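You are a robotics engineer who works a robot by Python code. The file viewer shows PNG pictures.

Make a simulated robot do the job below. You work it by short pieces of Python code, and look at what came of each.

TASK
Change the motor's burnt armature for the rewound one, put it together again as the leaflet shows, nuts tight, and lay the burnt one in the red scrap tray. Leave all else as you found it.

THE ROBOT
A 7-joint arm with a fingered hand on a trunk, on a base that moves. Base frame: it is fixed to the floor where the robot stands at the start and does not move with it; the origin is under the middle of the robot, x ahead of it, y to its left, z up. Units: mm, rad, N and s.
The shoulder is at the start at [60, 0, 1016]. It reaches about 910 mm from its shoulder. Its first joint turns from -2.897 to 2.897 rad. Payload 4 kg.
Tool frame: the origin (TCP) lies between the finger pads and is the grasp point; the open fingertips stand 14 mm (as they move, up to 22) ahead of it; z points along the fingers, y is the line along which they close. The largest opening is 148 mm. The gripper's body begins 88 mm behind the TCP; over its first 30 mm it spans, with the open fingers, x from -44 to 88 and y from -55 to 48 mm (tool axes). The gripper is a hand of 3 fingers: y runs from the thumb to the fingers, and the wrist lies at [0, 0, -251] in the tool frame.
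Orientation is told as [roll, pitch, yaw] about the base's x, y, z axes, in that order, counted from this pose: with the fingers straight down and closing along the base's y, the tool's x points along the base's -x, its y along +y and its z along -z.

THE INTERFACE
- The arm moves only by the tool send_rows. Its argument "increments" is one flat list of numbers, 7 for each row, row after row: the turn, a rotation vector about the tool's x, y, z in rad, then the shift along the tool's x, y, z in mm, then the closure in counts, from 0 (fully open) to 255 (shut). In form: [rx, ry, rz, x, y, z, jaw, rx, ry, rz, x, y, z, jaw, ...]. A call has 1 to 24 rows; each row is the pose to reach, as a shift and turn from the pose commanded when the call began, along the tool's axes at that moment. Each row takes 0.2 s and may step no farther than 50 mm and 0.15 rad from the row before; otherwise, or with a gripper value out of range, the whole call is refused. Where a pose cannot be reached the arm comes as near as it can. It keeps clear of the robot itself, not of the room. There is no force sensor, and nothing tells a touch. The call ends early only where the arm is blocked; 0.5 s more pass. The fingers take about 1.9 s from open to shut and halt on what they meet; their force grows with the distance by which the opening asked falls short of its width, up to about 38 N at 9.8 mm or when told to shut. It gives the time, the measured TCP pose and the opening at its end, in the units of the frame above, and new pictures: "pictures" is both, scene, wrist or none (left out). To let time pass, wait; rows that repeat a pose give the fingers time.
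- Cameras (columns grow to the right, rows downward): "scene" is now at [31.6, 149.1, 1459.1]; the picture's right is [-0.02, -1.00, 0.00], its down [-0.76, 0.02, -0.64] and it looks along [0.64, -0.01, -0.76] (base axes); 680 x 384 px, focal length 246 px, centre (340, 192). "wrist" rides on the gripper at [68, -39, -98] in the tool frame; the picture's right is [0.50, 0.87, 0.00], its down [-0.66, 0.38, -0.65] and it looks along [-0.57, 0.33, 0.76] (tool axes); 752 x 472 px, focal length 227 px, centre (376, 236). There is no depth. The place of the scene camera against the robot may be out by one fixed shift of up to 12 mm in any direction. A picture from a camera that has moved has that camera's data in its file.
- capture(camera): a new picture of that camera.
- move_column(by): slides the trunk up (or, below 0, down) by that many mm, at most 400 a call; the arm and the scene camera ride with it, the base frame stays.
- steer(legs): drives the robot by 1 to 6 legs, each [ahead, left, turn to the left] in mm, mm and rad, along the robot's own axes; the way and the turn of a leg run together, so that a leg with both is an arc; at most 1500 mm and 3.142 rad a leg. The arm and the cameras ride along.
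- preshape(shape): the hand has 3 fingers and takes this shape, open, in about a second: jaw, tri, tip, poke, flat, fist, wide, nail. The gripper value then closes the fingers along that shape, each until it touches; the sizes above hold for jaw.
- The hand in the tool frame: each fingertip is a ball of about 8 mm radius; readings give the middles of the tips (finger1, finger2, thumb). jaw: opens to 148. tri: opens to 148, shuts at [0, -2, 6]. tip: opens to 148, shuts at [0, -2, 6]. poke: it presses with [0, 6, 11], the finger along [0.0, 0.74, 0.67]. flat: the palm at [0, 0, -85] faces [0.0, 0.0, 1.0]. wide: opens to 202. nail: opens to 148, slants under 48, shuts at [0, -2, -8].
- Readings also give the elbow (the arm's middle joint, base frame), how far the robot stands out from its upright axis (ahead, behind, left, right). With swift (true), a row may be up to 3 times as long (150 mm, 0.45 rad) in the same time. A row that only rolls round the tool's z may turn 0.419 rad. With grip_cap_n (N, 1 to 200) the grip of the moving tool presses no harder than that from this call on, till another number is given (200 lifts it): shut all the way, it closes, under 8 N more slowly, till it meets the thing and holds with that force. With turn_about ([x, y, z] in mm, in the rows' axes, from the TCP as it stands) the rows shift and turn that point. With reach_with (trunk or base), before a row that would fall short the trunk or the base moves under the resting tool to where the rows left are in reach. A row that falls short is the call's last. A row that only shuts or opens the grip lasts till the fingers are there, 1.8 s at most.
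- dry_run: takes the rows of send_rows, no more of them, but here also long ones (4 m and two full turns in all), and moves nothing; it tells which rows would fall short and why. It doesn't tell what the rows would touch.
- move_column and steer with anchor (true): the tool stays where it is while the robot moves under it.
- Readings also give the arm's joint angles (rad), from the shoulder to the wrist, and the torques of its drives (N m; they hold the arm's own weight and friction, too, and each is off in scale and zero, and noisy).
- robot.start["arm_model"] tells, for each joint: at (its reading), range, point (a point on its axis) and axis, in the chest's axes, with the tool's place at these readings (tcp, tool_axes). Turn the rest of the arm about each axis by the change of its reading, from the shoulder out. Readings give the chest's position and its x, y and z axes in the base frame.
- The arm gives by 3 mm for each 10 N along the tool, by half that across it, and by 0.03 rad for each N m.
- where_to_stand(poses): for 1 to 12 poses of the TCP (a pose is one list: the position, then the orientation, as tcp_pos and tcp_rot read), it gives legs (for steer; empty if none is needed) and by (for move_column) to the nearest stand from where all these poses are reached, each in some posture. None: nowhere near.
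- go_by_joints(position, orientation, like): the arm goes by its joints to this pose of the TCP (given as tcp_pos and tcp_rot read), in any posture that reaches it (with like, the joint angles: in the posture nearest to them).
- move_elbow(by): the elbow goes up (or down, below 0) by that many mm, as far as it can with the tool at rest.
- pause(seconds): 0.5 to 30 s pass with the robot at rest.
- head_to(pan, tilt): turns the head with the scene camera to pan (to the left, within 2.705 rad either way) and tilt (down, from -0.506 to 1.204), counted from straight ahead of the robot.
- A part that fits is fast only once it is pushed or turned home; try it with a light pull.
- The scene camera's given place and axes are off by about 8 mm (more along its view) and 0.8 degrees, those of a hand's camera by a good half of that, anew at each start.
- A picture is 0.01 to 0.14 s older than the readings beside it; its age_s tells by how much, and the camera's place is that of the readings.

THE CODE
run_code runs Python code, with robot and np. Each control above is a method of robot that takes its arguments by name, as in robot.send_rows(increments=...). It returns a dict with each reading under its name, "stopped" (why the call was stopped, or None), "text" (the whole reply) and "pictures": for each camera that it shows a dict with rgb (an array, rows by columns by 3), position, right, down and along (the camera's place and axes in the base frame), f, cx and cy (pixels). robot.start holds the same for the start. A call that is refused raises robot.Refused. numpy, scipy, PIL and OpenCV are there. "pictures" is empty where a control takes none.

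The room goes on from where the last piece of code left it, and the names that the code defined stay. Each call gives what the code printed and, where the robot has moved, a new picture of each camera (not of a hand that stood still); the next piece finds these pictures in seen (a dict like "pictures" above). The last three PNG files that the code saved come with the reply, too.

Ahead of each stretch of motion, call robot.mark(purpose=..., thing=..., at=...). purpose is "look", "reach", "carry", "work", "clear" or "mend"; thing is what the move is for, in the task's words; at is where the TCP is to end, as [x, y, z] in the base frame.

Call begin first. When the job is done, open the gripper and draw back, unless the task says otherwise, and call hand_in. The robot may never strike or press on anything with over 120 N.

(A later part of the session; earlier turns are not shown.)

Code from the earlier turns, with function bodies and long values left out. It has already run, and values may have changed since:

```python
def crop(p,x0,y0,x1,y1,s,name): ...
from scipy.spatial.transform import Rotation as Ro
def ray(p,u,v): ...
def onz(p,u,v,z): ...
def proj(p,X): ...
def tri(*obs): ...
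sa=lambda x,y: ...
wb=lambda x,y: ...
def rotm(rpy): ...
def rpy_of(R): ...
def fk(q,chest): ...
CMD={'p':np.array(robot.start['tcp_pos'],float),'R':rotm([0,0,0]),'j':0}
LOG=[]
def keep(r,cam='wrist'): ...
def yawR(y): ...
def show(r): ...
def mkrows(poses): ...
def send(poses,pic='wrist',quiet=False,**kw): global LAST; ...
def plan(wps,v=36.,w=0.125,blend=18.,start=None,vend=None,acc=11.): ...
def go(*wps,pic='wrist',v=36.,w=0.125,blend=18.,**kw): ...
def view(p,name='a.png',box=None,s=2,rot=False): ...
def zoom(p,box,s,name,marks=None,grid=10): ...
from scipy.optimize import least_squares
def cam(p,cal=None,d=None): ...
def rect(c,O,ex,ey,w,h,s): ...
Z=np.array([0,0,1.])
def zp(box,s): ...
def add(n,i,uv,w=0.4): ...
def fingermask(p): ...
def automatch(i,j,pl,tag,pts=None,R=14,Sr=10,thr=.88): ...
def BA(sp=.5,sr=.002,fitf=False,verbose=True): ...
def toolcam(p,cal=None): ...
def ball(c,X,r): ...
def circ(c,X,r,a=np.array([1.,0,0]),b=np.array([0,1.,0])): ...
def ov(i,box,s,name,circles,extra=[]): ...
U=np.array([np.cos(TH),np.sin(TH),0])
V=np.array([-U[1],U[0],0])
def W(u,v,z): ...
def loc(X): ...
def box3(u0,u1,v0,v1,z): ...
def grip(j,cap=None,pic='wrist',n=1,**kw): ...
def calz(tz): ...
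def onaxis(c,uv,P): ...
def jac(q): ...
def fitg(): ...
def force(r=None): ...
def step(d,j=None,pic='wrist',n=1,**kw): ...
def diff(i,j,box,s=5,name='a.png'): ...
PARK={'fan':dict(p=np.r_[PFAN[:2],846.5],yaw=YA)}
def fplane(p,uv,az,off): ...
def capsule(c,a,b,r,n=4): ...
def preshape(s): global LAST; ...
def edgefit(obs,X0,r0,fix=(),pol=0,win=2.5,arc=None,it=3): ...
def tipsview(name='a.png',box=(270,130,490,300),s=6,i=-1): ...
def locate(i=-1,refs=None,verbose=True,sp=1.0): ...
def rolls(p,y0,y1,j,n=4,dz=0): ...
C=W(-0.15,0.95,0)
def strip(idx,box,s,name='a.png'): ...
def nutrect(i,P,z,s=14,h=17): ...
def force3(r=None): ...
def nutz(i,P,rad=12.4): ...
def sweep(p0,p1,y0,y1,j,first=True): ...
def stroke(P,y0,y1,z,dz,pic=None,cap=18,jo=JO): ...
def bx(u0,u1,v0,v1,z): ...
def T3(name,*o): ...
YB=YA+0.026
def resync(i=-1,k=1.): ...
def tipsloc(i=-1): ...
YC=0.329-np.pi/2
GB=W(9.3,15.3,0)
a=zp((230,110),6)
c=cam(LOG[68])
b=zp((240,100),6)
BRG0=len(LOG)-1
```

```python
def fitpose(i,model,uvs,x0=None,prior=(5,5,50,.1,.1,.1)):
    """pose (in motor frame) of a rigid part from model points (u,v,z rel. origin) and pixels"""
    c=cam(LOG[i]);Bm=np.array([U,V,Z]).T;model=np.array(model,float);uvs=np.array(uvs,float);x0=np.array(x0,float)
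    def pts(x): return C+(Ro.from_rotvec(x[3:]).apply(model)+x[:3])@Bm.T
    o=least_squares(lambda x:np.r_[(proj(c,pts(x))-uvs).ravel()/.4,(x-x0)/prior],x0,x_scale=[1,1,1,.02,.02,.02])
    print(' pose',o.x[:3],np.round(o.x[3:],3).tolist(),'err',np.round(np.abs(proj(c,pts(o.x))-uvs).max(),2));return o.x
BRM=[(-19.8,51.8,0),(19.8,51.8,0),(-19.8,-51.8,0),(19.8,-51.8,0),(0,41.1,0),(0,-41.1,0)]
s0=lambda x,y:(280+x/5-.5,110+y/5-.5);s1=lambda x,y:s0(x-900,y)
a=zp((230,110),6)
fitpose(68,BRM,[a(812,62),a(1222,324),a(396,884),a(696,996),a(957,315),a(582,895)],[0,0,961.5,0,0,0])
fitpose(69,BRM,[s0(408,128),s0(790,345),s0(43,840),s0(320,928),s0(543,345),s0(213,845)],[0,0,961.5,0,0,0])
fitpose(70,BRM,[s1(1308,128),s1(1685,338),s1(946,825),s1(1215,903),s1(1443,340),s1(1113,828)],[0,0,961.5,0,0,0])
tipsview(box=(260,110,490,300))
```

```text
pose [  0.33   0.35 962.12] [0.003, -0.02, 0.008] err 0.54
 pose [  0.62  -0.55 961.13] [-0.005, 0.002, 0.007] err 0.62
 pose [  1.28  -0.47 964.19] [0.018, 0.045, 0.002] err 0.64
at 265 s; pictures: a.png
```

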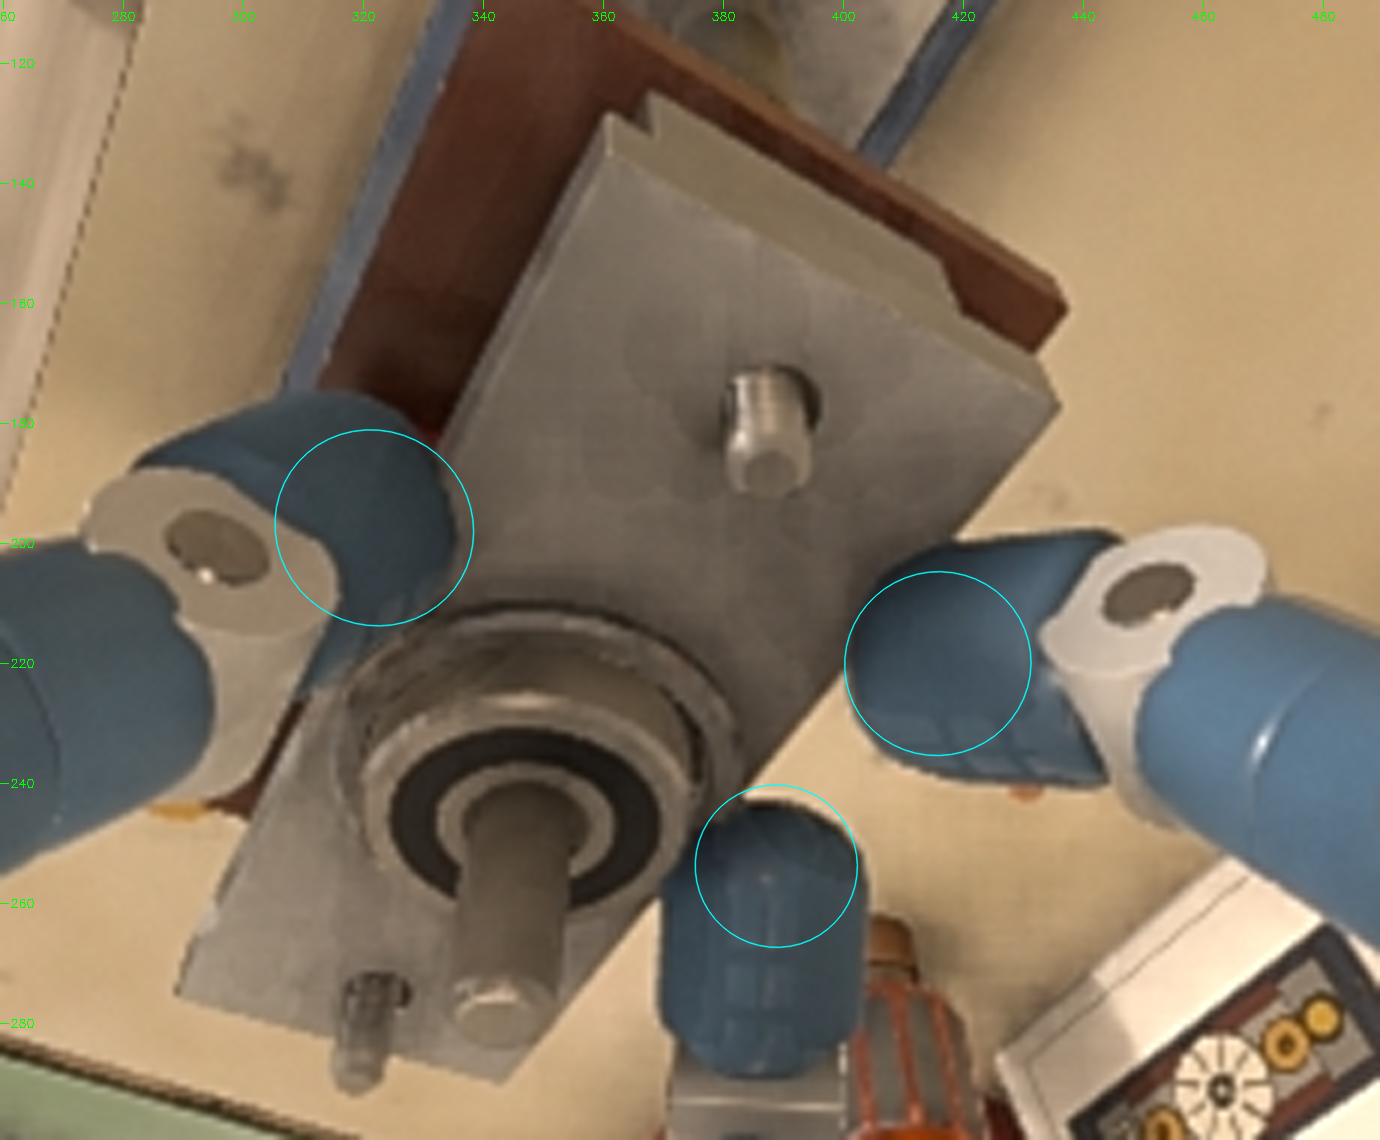

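```python
robot.mark(purpose='mend',thing='top bracket',at=W(0.4,9,962.5).tolist())
r=go((GB+[0,0,966.5],YC,255),v=3,pic=None,quiet=True)
p=CMD['p'].copy()
r=send([(p,CMD['R'],170),(p,CMD['R'],125)],pic=None,quiet=True)
YY=0.328;GY=W(0.4,9,0)
r=go((GB+[0,0,996],YC,110,14),(GY+[0,0,998],YY,24),(GY+[0,0,981],YY,24,10),blend=6,w=.145);locate();print(tipsloc())
zoom(LOG[-1],(160,90,620,330),3,'a.png',grid=20)
```

```text
t 270.8 pos [427.3, 185.0, 982.2] rot [-0.001, -0.002, 0.325] w 133.9 stop None 
 cmd [426.7  184.18 981.  ] [0.0, 0.0, 0.328] 24.0 tips [[64.9, 38.1, 6.3], [-64.9, 38.0, 5.8], [0.0, -75.1, 5.5]] 
 q [-0.18, 0.209, 0.33, 1.815, -0.075, 1.127, -1.36] tau [-0.14, -10.13, 0.5, -6.25, -0.07, 0.02, 0.01]
 pic 71
 pic 71 n 982 err 0.18 TCP loc [  0.67  10.15 982.08] minus cmd [0.27 1.15 1.08] rpy [-0.0018, -0.0024, 0.3236]
[[-64.38  47.94 975.55]
 [ 65.41  48.43 976.37]
 [  1.03 -64.96 976.72]]
at 271 s; pictures: scene, wrist, a.png
```

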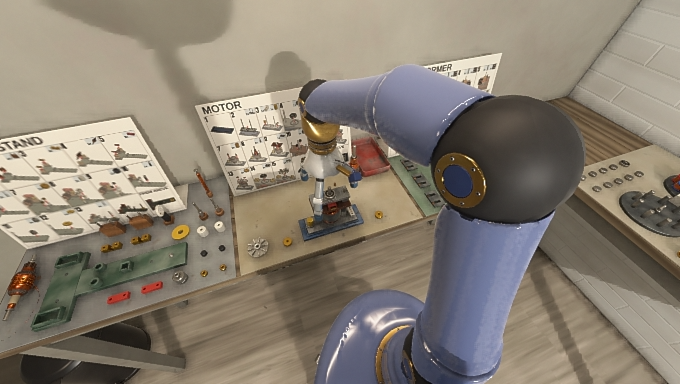

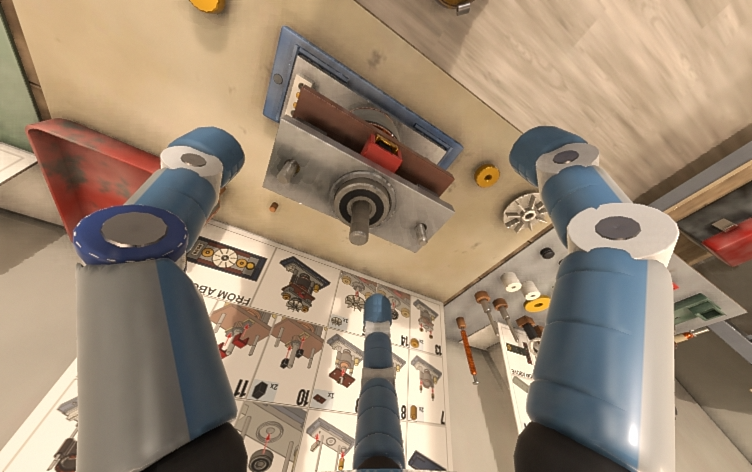

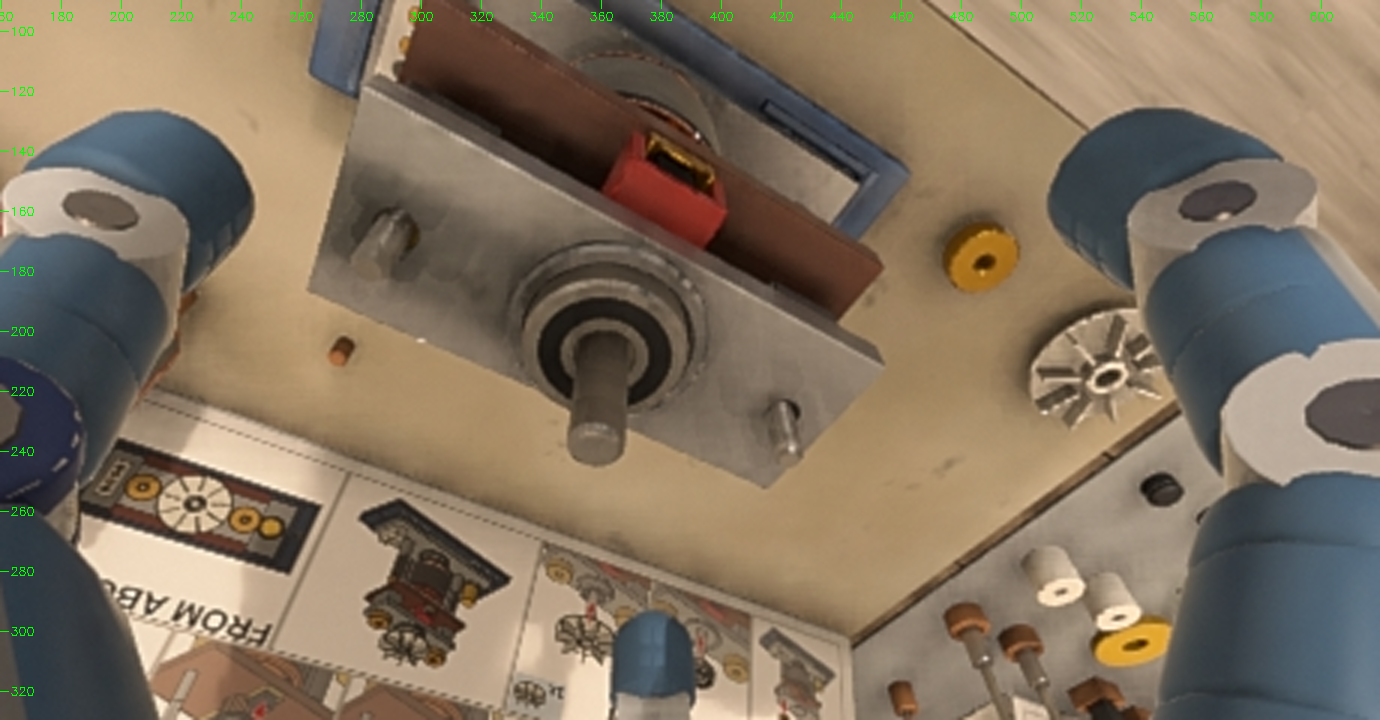

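```python
a=zp((160,90),3)
x=fitpose(71,BRM[:4],[a(885,367),a(765,489),a(364,92),a(308,290)],[0,0,961.5,0,0,0],prior=(5,5,1,.01,.01,.1))
resync(k=.6)
GY=W(x[0],8.5,0)
robot.mark(purpose='reach',thing='top bracket',at=(GY+[0,0,962.5]).tolist())
r=go((GY+[0,0,962.5],YY,24),v=9,pic=None,quiet=True);print(force3())
r=grip(255,12);print(force3());locate();print(tipsloc())
tipsview(box=(220,90,500,300),s=5)
```

```text
pose [  1.05   0.59 961.55] [0.002, 0.008, 0.009] err 0.82
[-0.1 -0.   0.6]
t 276.2 pos [428.2, 182.3, 962.2] rot [-0.002, 0.0, 0.332] w 70.4 stop None 
 cmd [427.48 183.91 962.5 ] [0.0, 0.0, 0.328] 255 tips [[26.4, 14.1, 6.2], [-23.6, 12.9, 5.1], [0.5, -62.1, 6.0]] 
 q [-0.178, 0.232, 0.326, 1.85, -0.087, 1.072, -1.365] tau [-1.78, -10.21, 2.35, -7.49, 0.9, -0.27, 0.03]
 pic 72
[ 0.9 -4.3 -1.7]
 pic 72 n 796 err 0.22 TCP loc [  1.56   6.55 962.1 ] minus cmd [ 0.51 -1.95 -0.4 ] rpy [-0.0022, -0.0011, 0.3309]
[[-24.99  20.33 955.84]
 [ 25.02  19.72 957.  ]
 [  1.81 -55.56 956.24]]
at 276 s; pictures: scene, wrist, a.png
```

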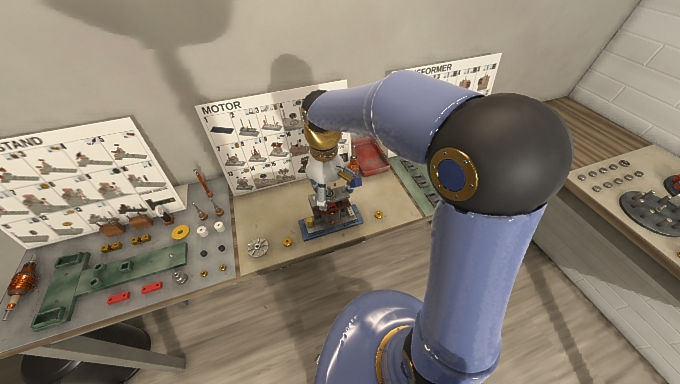

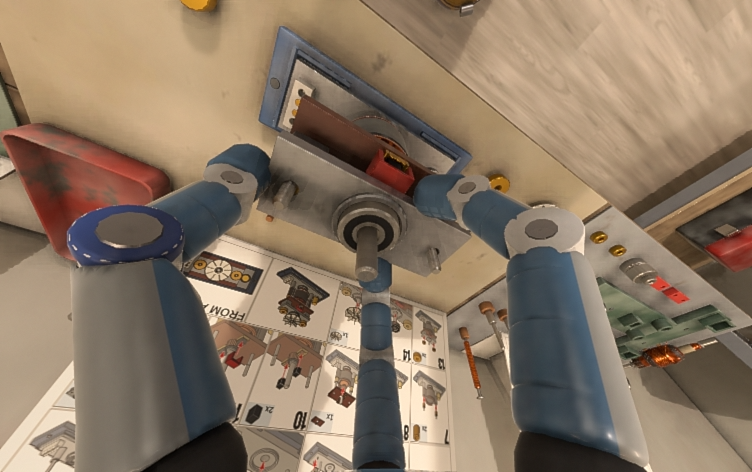

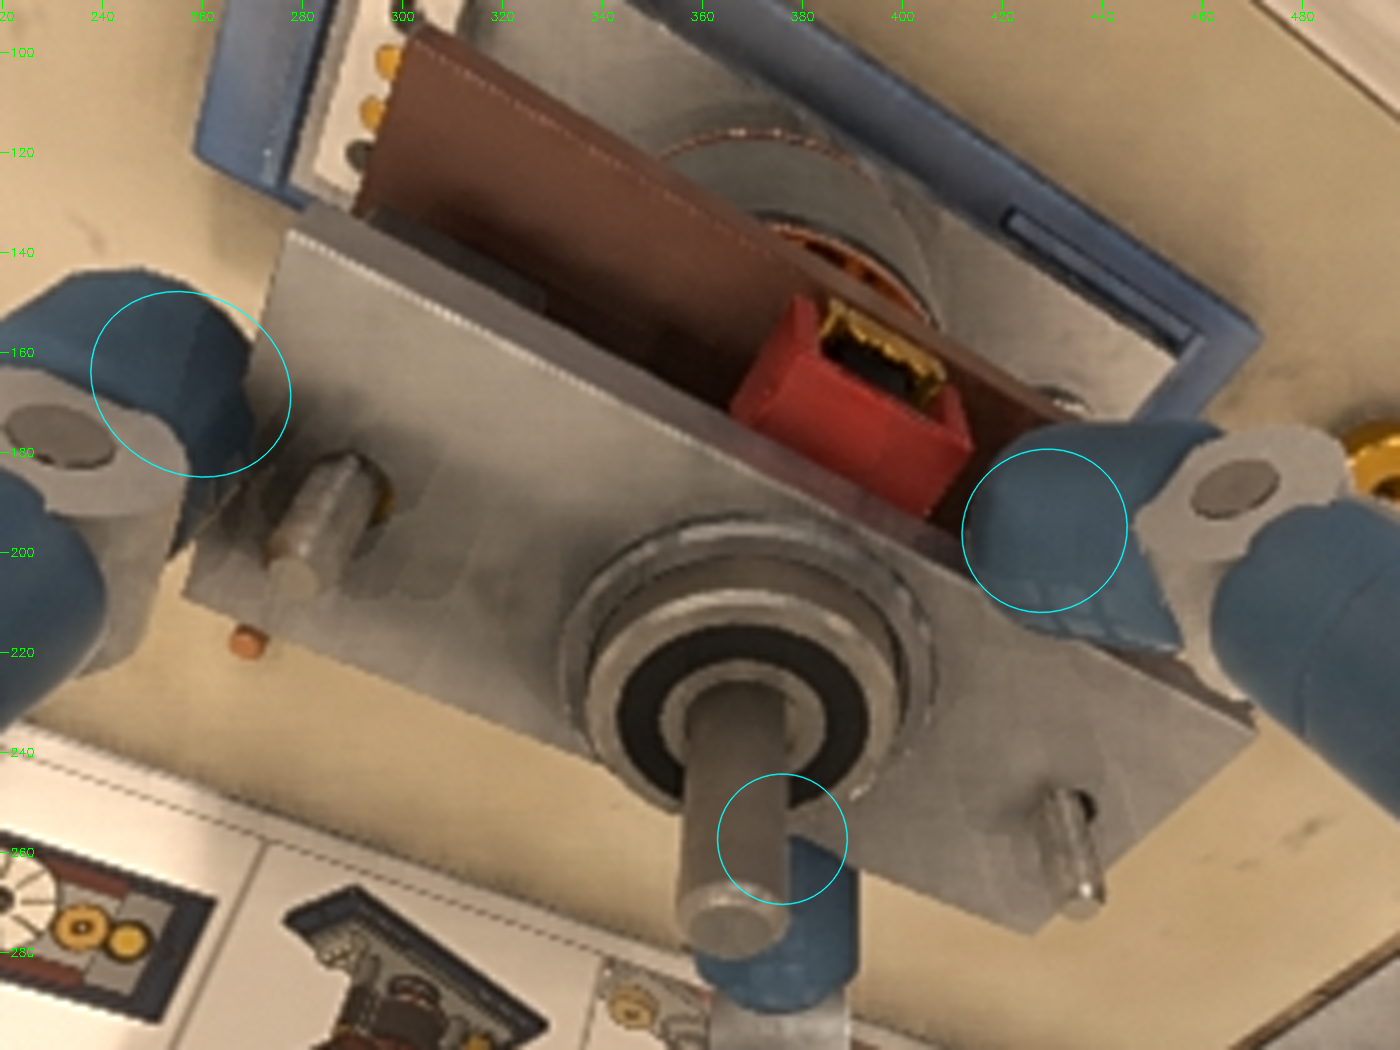

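```python
BRG0=len(LOG)-1
def floc(): f=force3();return np.round([f@U,f@V,f[2]],1)
GY2=W(1.2,5.3,0)
robot.mark(purpose='work',thing='top bracket',at=(GY2+[0,0,970.5]).tolist())
r=go((GY2+[0,0,963.2],YY,255,3),(GY2+[0,0,970.5],YY,255),v=3,blend=1.5);print(floc());locate();print(tipsloc())
tipsview(box=(220,90,500,300),s=5)
```

```text
t 277.5 pos [429.2, 180.7, 970.2] rot [-0.002, -0.002, 0.332] w 69.9 stop None 
 cmd [428.62 180.92 970.5 ] [0.0, 0.0, 0.328] 255.0 tips [[25.5, 16.2, 5.5], [-23.8, 15.2, 6.4], [-0.4, -60.5, 6.1]] 
 q [-0.173, 0.222, 0.326, 1.838, -0.082, 1.093, -1.374] tau [-1.94, -11.2, 2.33, -6.97, 0.68, 0.05, 0.05]
 pic 73
[ 0.9 -3.6 -3.2]
 pic 73 n 831 err 0.2 TCP loc [  1.66   4.65 969.48] minus cmd [ 0.46 -0.65 -1.02] rpy [-0.0019, -0.003, 0.3312]
[[-24.02  20.53 963.87]
 [ 25.29  20.13 963.12]
 [  2.82 -55.85 963.49]]
at 277 s; pictures: scene, wrist, a.png
```

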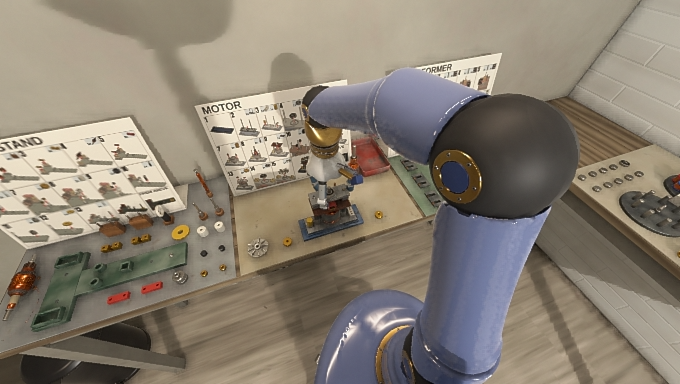

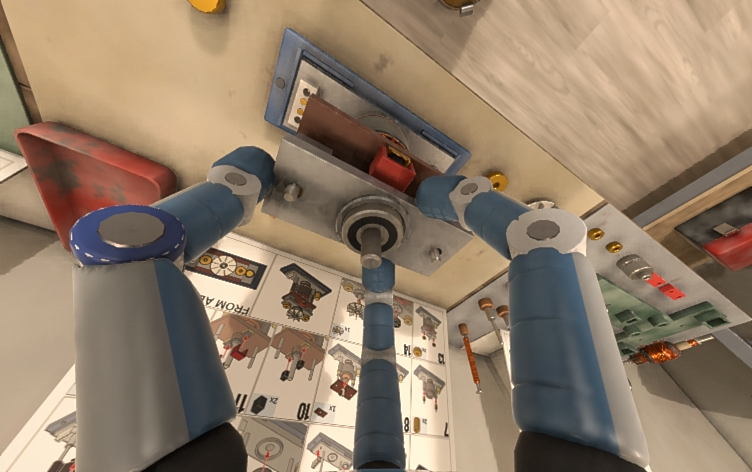

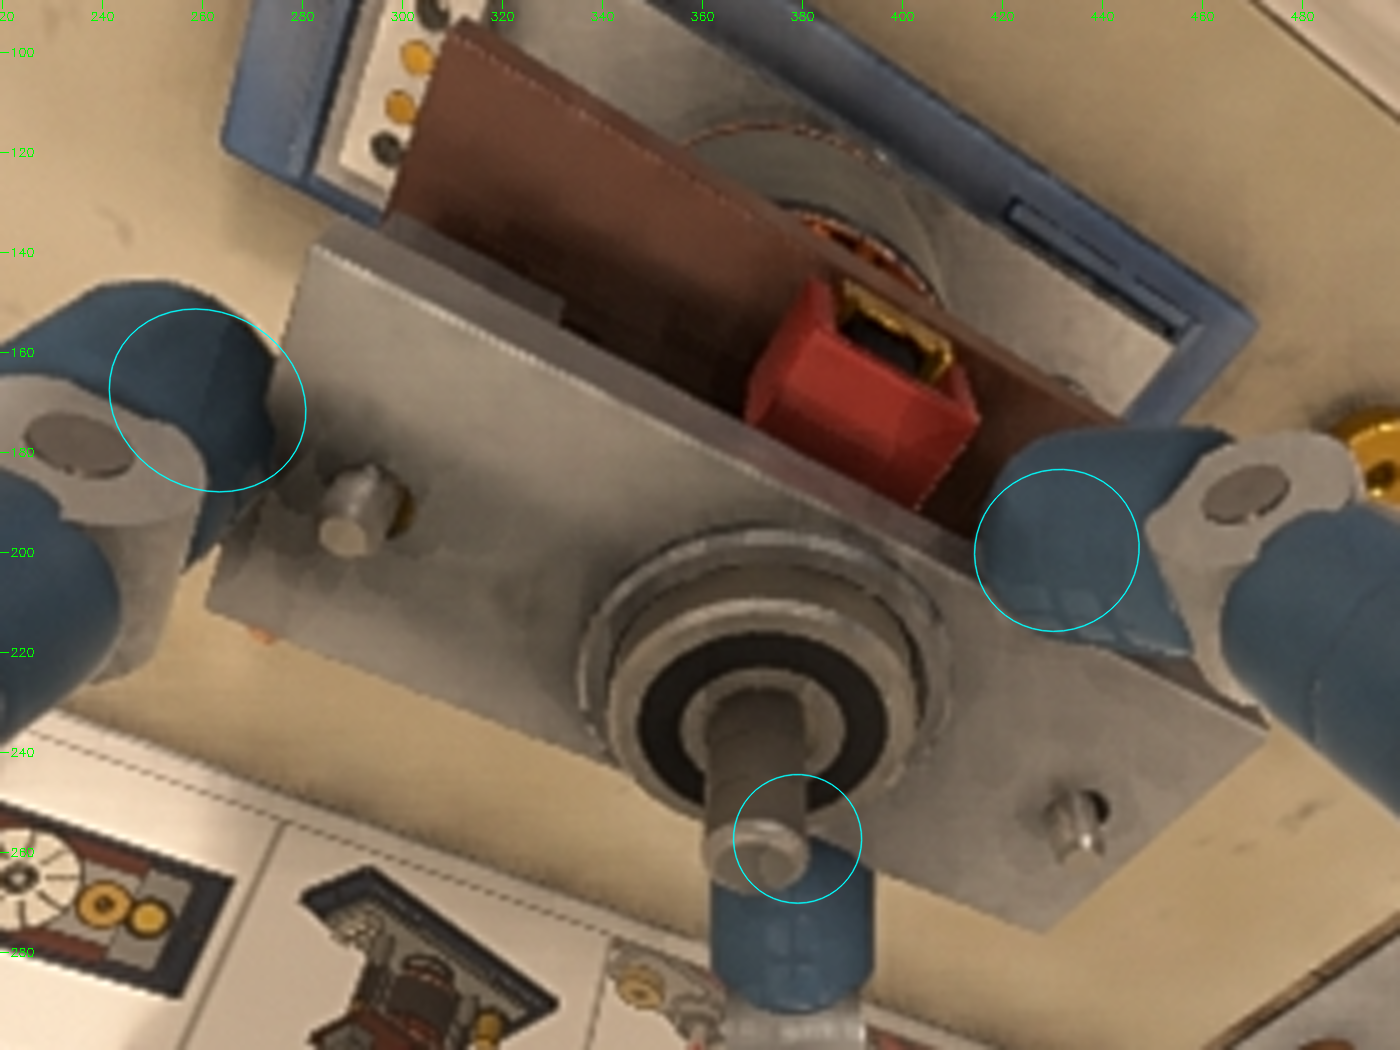

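```python
GY3=W(1.5,1.8,0)
robot.mark(purpose='work',thing='top bracket',at=(GY3+[0,0,982]).tolist())
r=go((GY3+[0,0,974],YY,255,3),(GY3+[0,0,982],YY,255),v=4,blend=1.5);print(floc());locate();print(tipsloc())
tipsview(box=(220,90,500,300),s=5)
```

```text
t 278.9 pos [429.7, 178.0, 982.3] rot [0.002, -0.002, 0.334] w 70.2 stop None 
 cmd [430.01 177.69 982.  ] [0.0, 0.0, 0.328] 255.0 tips [[25.8, 17.4, 5.9], [-25.1, 17.1, 5.1], [-0.2, -58.2, 6.1]] 
 q [-0.164, 0.206, 0.326, 1.82, -0.073, 1.124, -1.389] tau [-0.28, -9.89, 0.59, -6.46, 0.07, 0.5, 0.0]
 pic 74
[ 1.8 -0.1 -1.3]
 pic 74 n 874 err 0.18 TCP loc [  0.98   2.   981.72] minus cmd [-0.52  0.2  -0.28] rpy [-0.0016, -0.0038, 0.3322]
[[-25.03  19.04 975.69]
 [ 25.87  19.42 976.68]
 [  1.97 -56.21 975.71]]
at 279 s; pictures: scene, wrist, a.png
```

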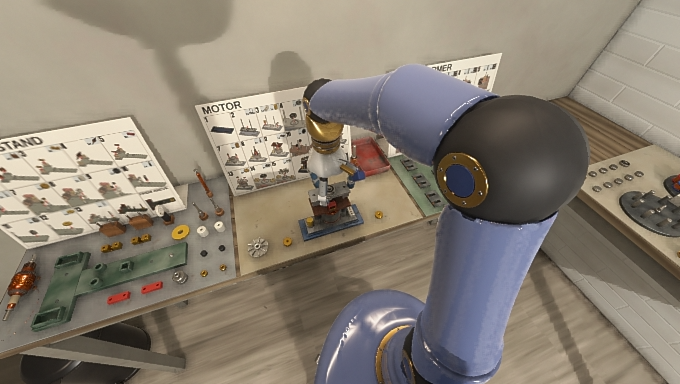

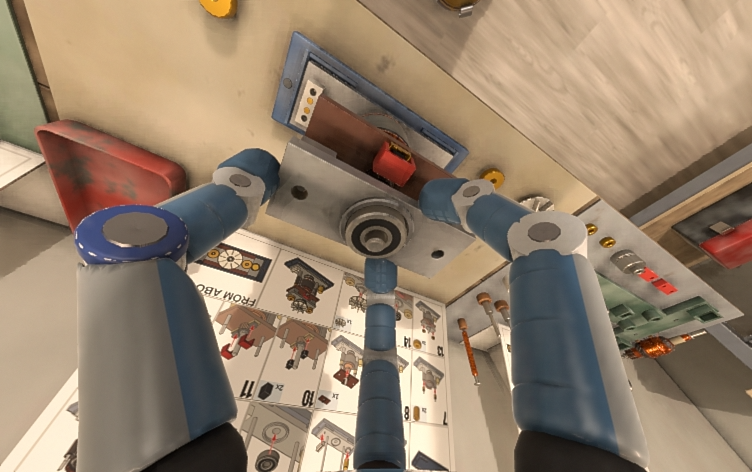

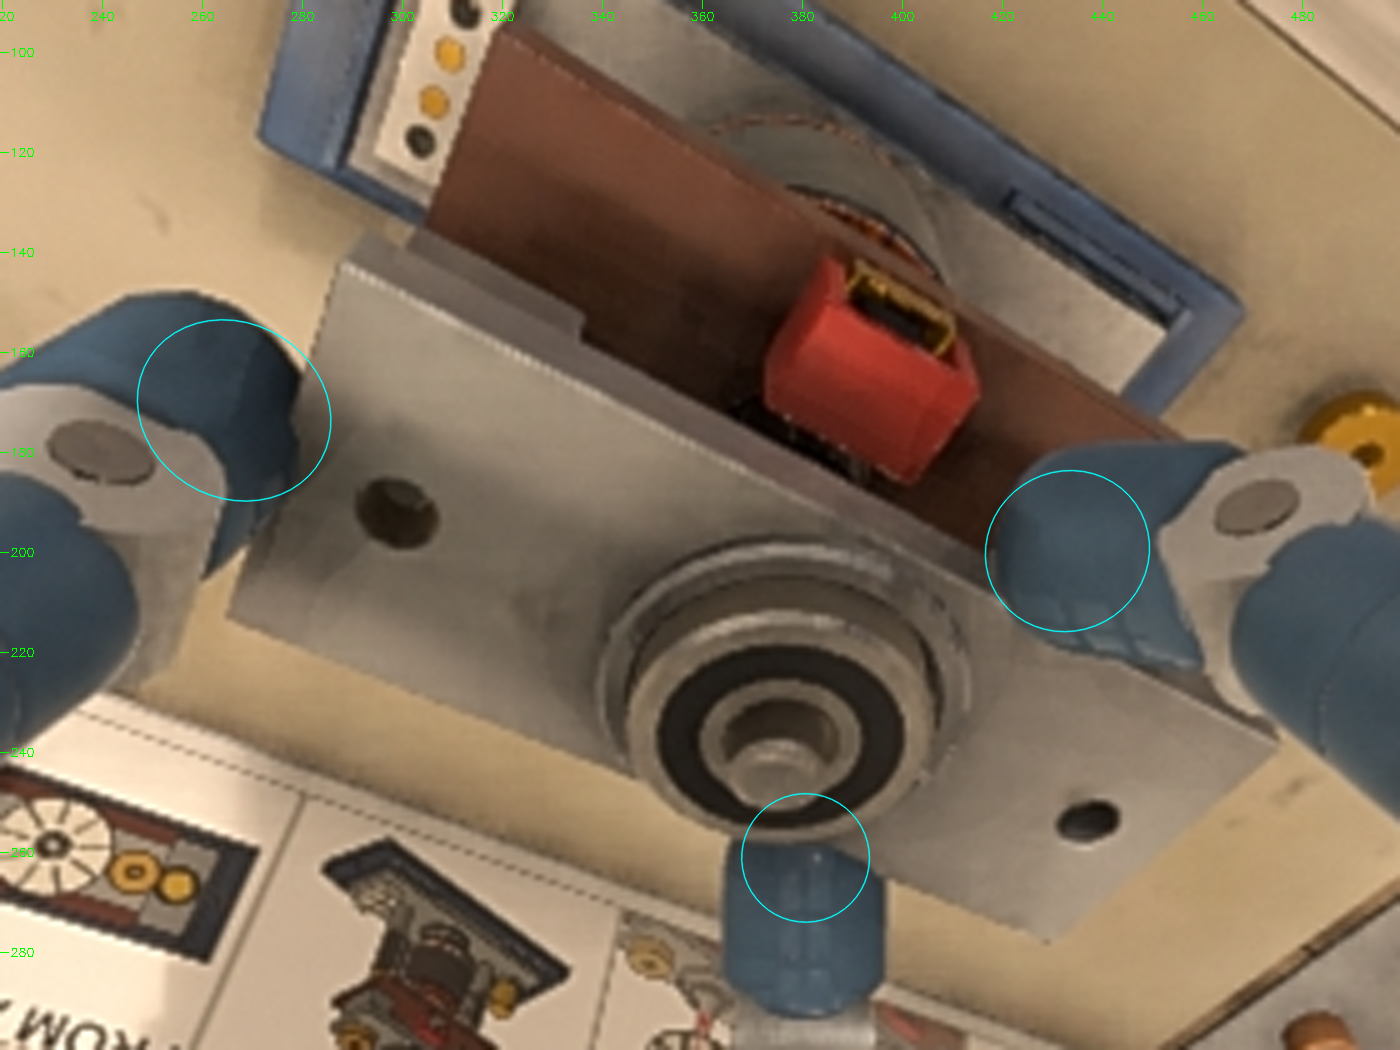

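```python
BRG1=len(LOG)-1
PB=W(90,185,0)
robot.mark(purpose='carry',thing='top bracket',at=(PB+[0,0,851]).tolist())
r=go((W(1.8,1.8,1008),YY,255,6),(W(1.8,1.8,1030),YY,255,14),(W(25,50,1036),YY,255,20),blend=8);print(floc());locate();print(tipsloc())
zoom(LOG[-1],(230,40,500,300),4,'a.png',grid=20)
```

```text
t 281.3 pos [436.2, 230.4, 1035.6] rot [0.0, -0.001, 0.334] w 70.2 stop None 
 cmd [ 437.21  230.83 1036.  ] [0.0, 0.0, 0.328] 255.0 tips [[26.3, 19.1, 5.9], [-24.2, 17.8, 6.2], [-0.2, -57.0, 6.9]] 
 q [-0.253, 0.265, 0.367, 1.574, -0.099, 1.319, -1.272] tau [0.51, -11.7, 0.57, -7.15, 0.04, 0.01, -0.05]
 pic 75
[ 0.1  0.2 -1.9]
 pic 75 n 687 err 0.18 TCP loc [  24.23   49.58 1035.71] minus cmd [-0.77 -0.42 -0.29] rpy [-0.0023, -0.0017, 0.3327]
[[  -2.31   68.31 1029.72]
 [  48.2    67.7  1029.51]
 [  25.23   -7.43 1028.94]]
at 281 s; pictures: scene, wrist, a.png
```

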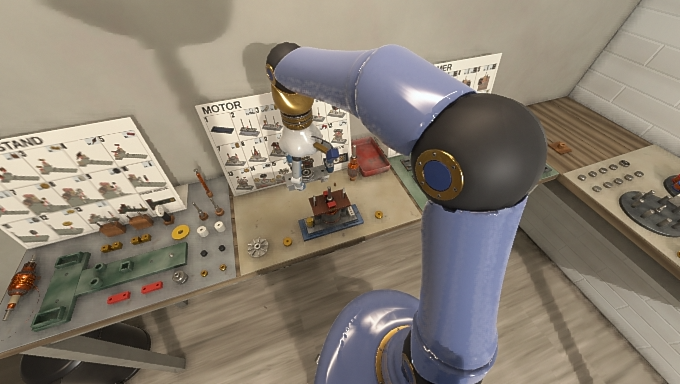

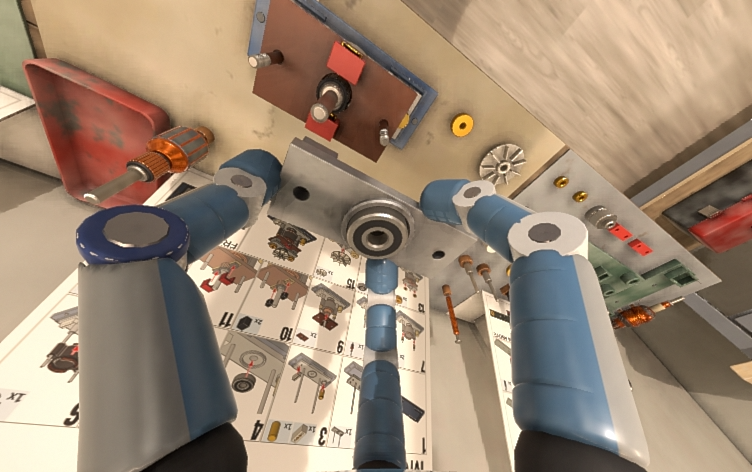

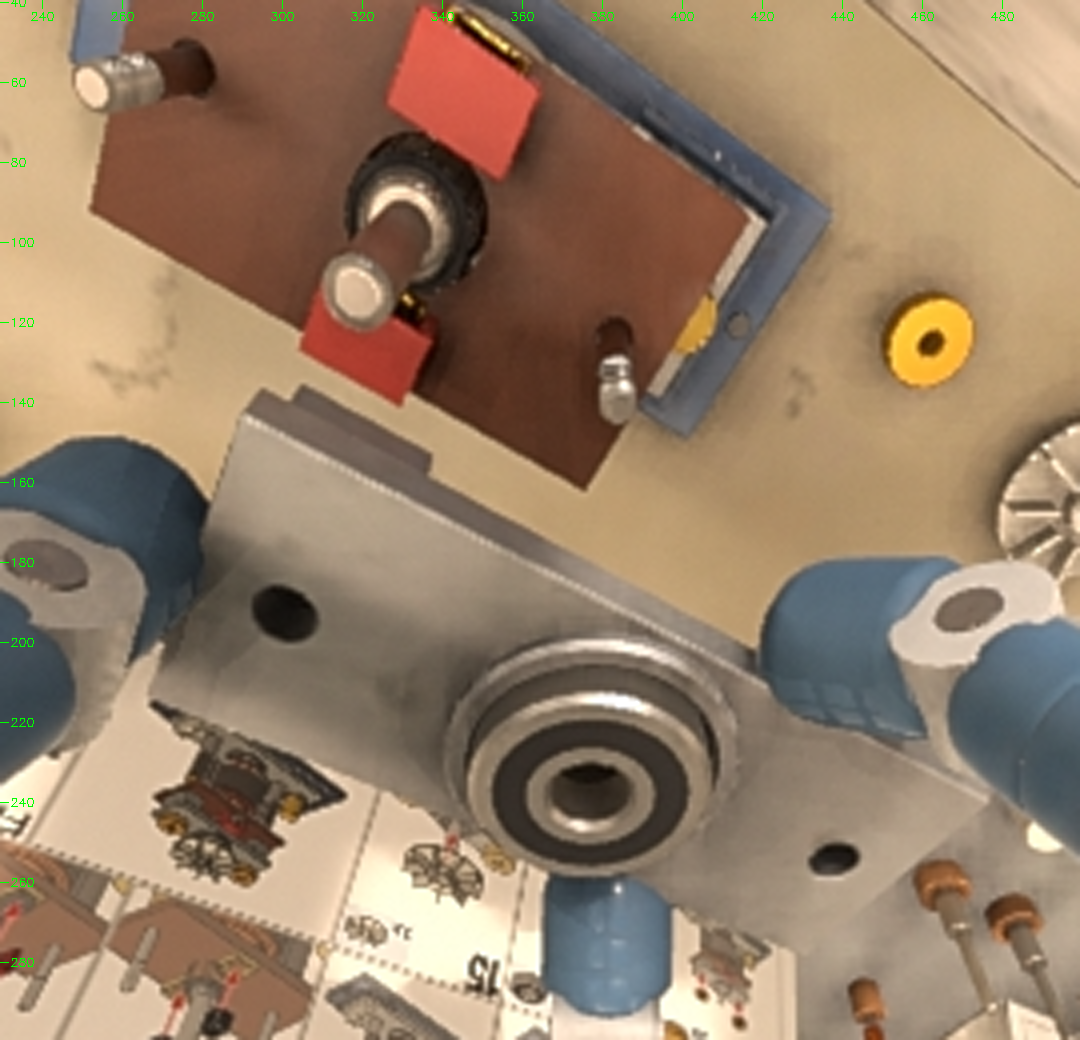

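```python
r=go((W(75,165,1010),YY,255),(PB+[0,0,880],YY,255),(PB+[0,0,851.5],YY,255,6),blend=45);print(floc());locate()
if floc()[2]<0.5:
    r=step([0,0,-1.8]);print(floc());locate()
strip([BRG1,-1],(240,120,500,300),3)
```

```text
t 284.6 pos [456.5, 379.4, 853.3] rot [0.0, -0.001, 0.334] w 69.4 stop None 
 cmd [456.59 379.4  851.5 ] [0.0, 0.0, 0.328] 255.0 tips [[26.0, 17.6, 6.3], [-24.2, 17.8, 6.2], [-0.2, -57.0, 6.9]] 
 q [-0.545, 0.764, 0.353, 1.379, -0.281, 1.045, -0.958] tau [0.4, -16.79, 2.05, -6.1, 0.03, -0.07, -0.04]
 pic 76
[-0.2 -0.2 -0.8]
 pic 76 n 58 err 0.59 TCP loc [ 89.96 184.8  853.38] minus cmd [-0.04 -0.2   1.88] rpy [0.0005, -0.0014, 0.3321]
t 285.0 pos [457.1, 378.2, 852.1] rot [0.003, -0.001, 0.334] w 69.4 stop None 
 cmd [456.59 379.4  849.7 ] [0.0, 0.0, 0.328] 255.0 tips [[26.0, 17.6, 6.3], [-24.2, 17.8, 6.2], [-0.2, -57.0, 6.9]] 
 q [-0.543, 0.764, 0.353, 1.381, -0.281, 1.042, -0.958] tau [-0.42, -15.75, 2.33, -6.08, 0.07, -0.03, -0.04]
 pic 77
 Fz (0.5, array([ 0.55,  0.48, -0.18]))
[ 0.1 -0.8  0.6]
 pic 77 n 55 err 0.59 TCP loc [ 90.11 184.5  852.62] minus cmd [ 0.11 -0.5   2.92] rpy [0.0029, -0.0016, 0.3321]
at 285 s; pictures: scene, wrist, a.png
```

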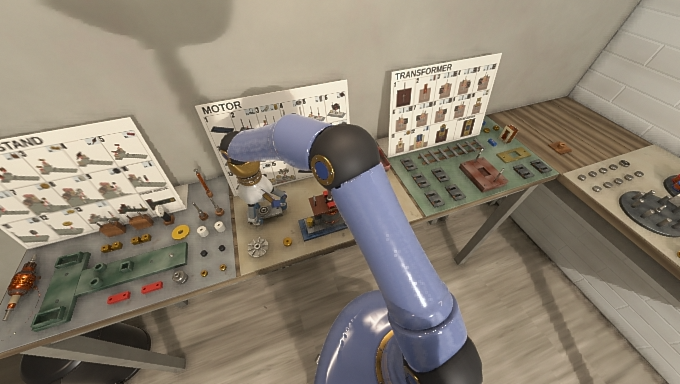

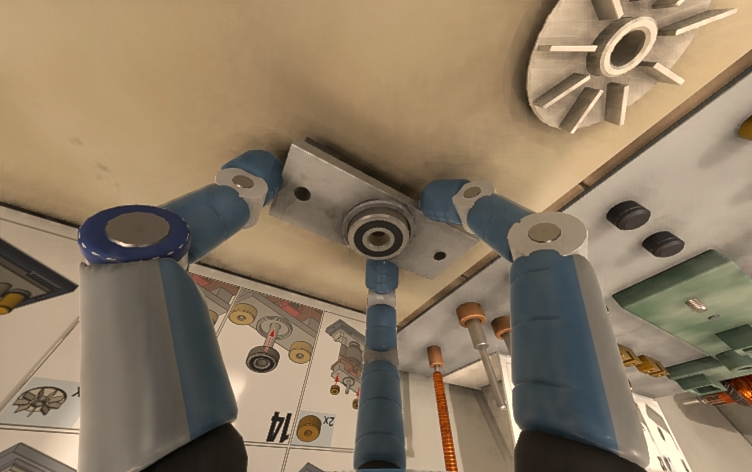

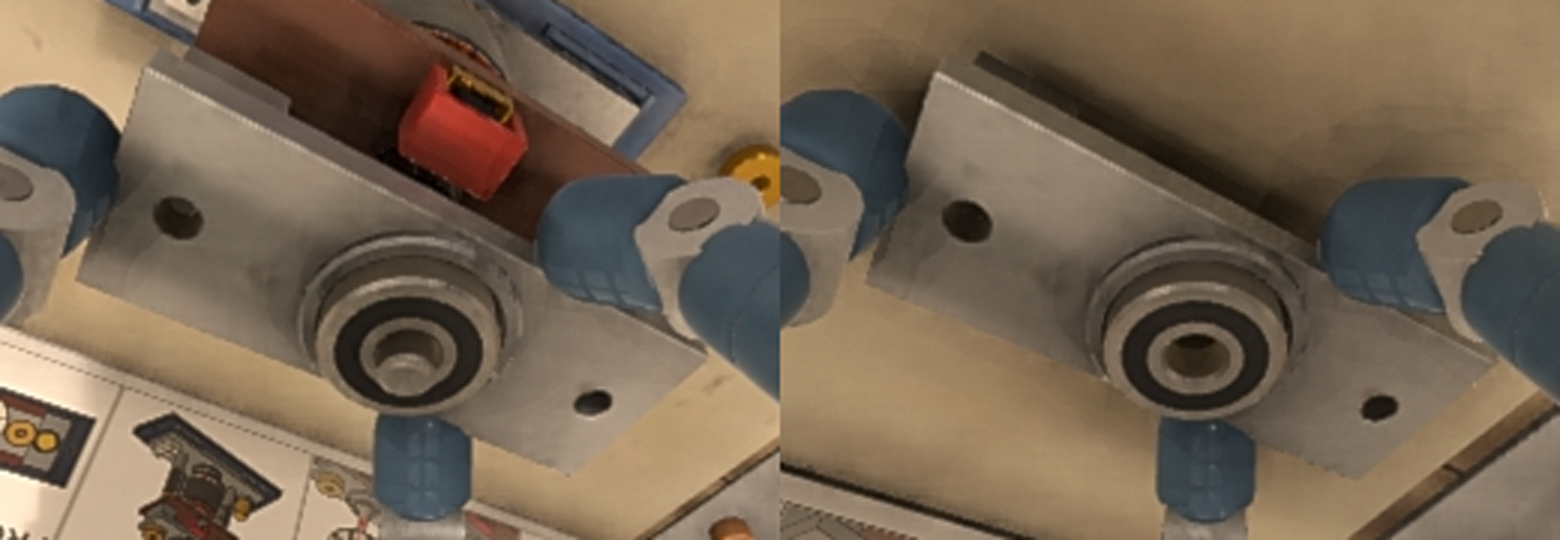

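```python
BRP=len(LOG)-1
robot.mark(purpose='clear',thing='top bracket',at=(PB+[0,0,885]).tolist())
resync(k=.6)
p=np.r_[CMD['p'][:2],852.3]
r=send([(p,CMD['R'],255),(p,CMD['R'],40)],pic=None,quiet=True)
r=go((np.r_[p[:2],886],YY,40),v=18,quiet=True);locate();PARK['br']=dict(img=len(LOG)-1)
GP=W(0.6,4.5,0)
robot.mark(purpose='reach',thing='brush plate',at=(GP+[0,0,968]).tolist())
r=go((W(80,165,990),YY,30),(W(20,50,1030),YY,24),(GP+[0,0,1026],YY,24),(GP+[0,0,968],YY,24,18),blend=35);locate();print(tipsloc())
zoom(LOG[-1],(260,90,480,280),6,'a.png',grid=20)
zoom(LOG[-2],(250,90,500,280),5,'b.png',grid=20)
```

```text
pic 78
 pic 78 n 103 err 0.36 TCP loc [ 90.96 184.75 885.24] minus cmd [ 0.9   0.05 -0.76] rpy [0.0009, -0.001, 0.3316]
t 291.7 pos [426.4, 180.6, 966.9] rot [0.0, 0.0, 0.325] w 133.6 stop None 
 cmd [428.31 179.97 968.  ] [0.0, 0.0, 0.328] 24.0 tips [[64.9, 37.0, 6.9], [-64.9, 37.2, 6.2], [-0.3, -75.6, 5.8]] 
 q [-0.15, 0.223, 0.354, 1.847, -0.089, 1.086, -1.358] tau [-0.35, -9.64, 0.51, -6.5, 0.02, 0.14, -0.01]
 pic 79
 pic 79 n 914 err 0.2 TCP loc [ -0.43   5.75 966.9 ] minus cmd [-1.03  1.25 -1.1 ] rpy [-0.0021, -0.0008, 0.326]
[[-65.58  42.28 959.87]
 [ 64.22  43.38 960.68]
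 [  0.41 -69.86 961.26]]
at 292 s; pictures: scene, wrist, a.png, b.png
```

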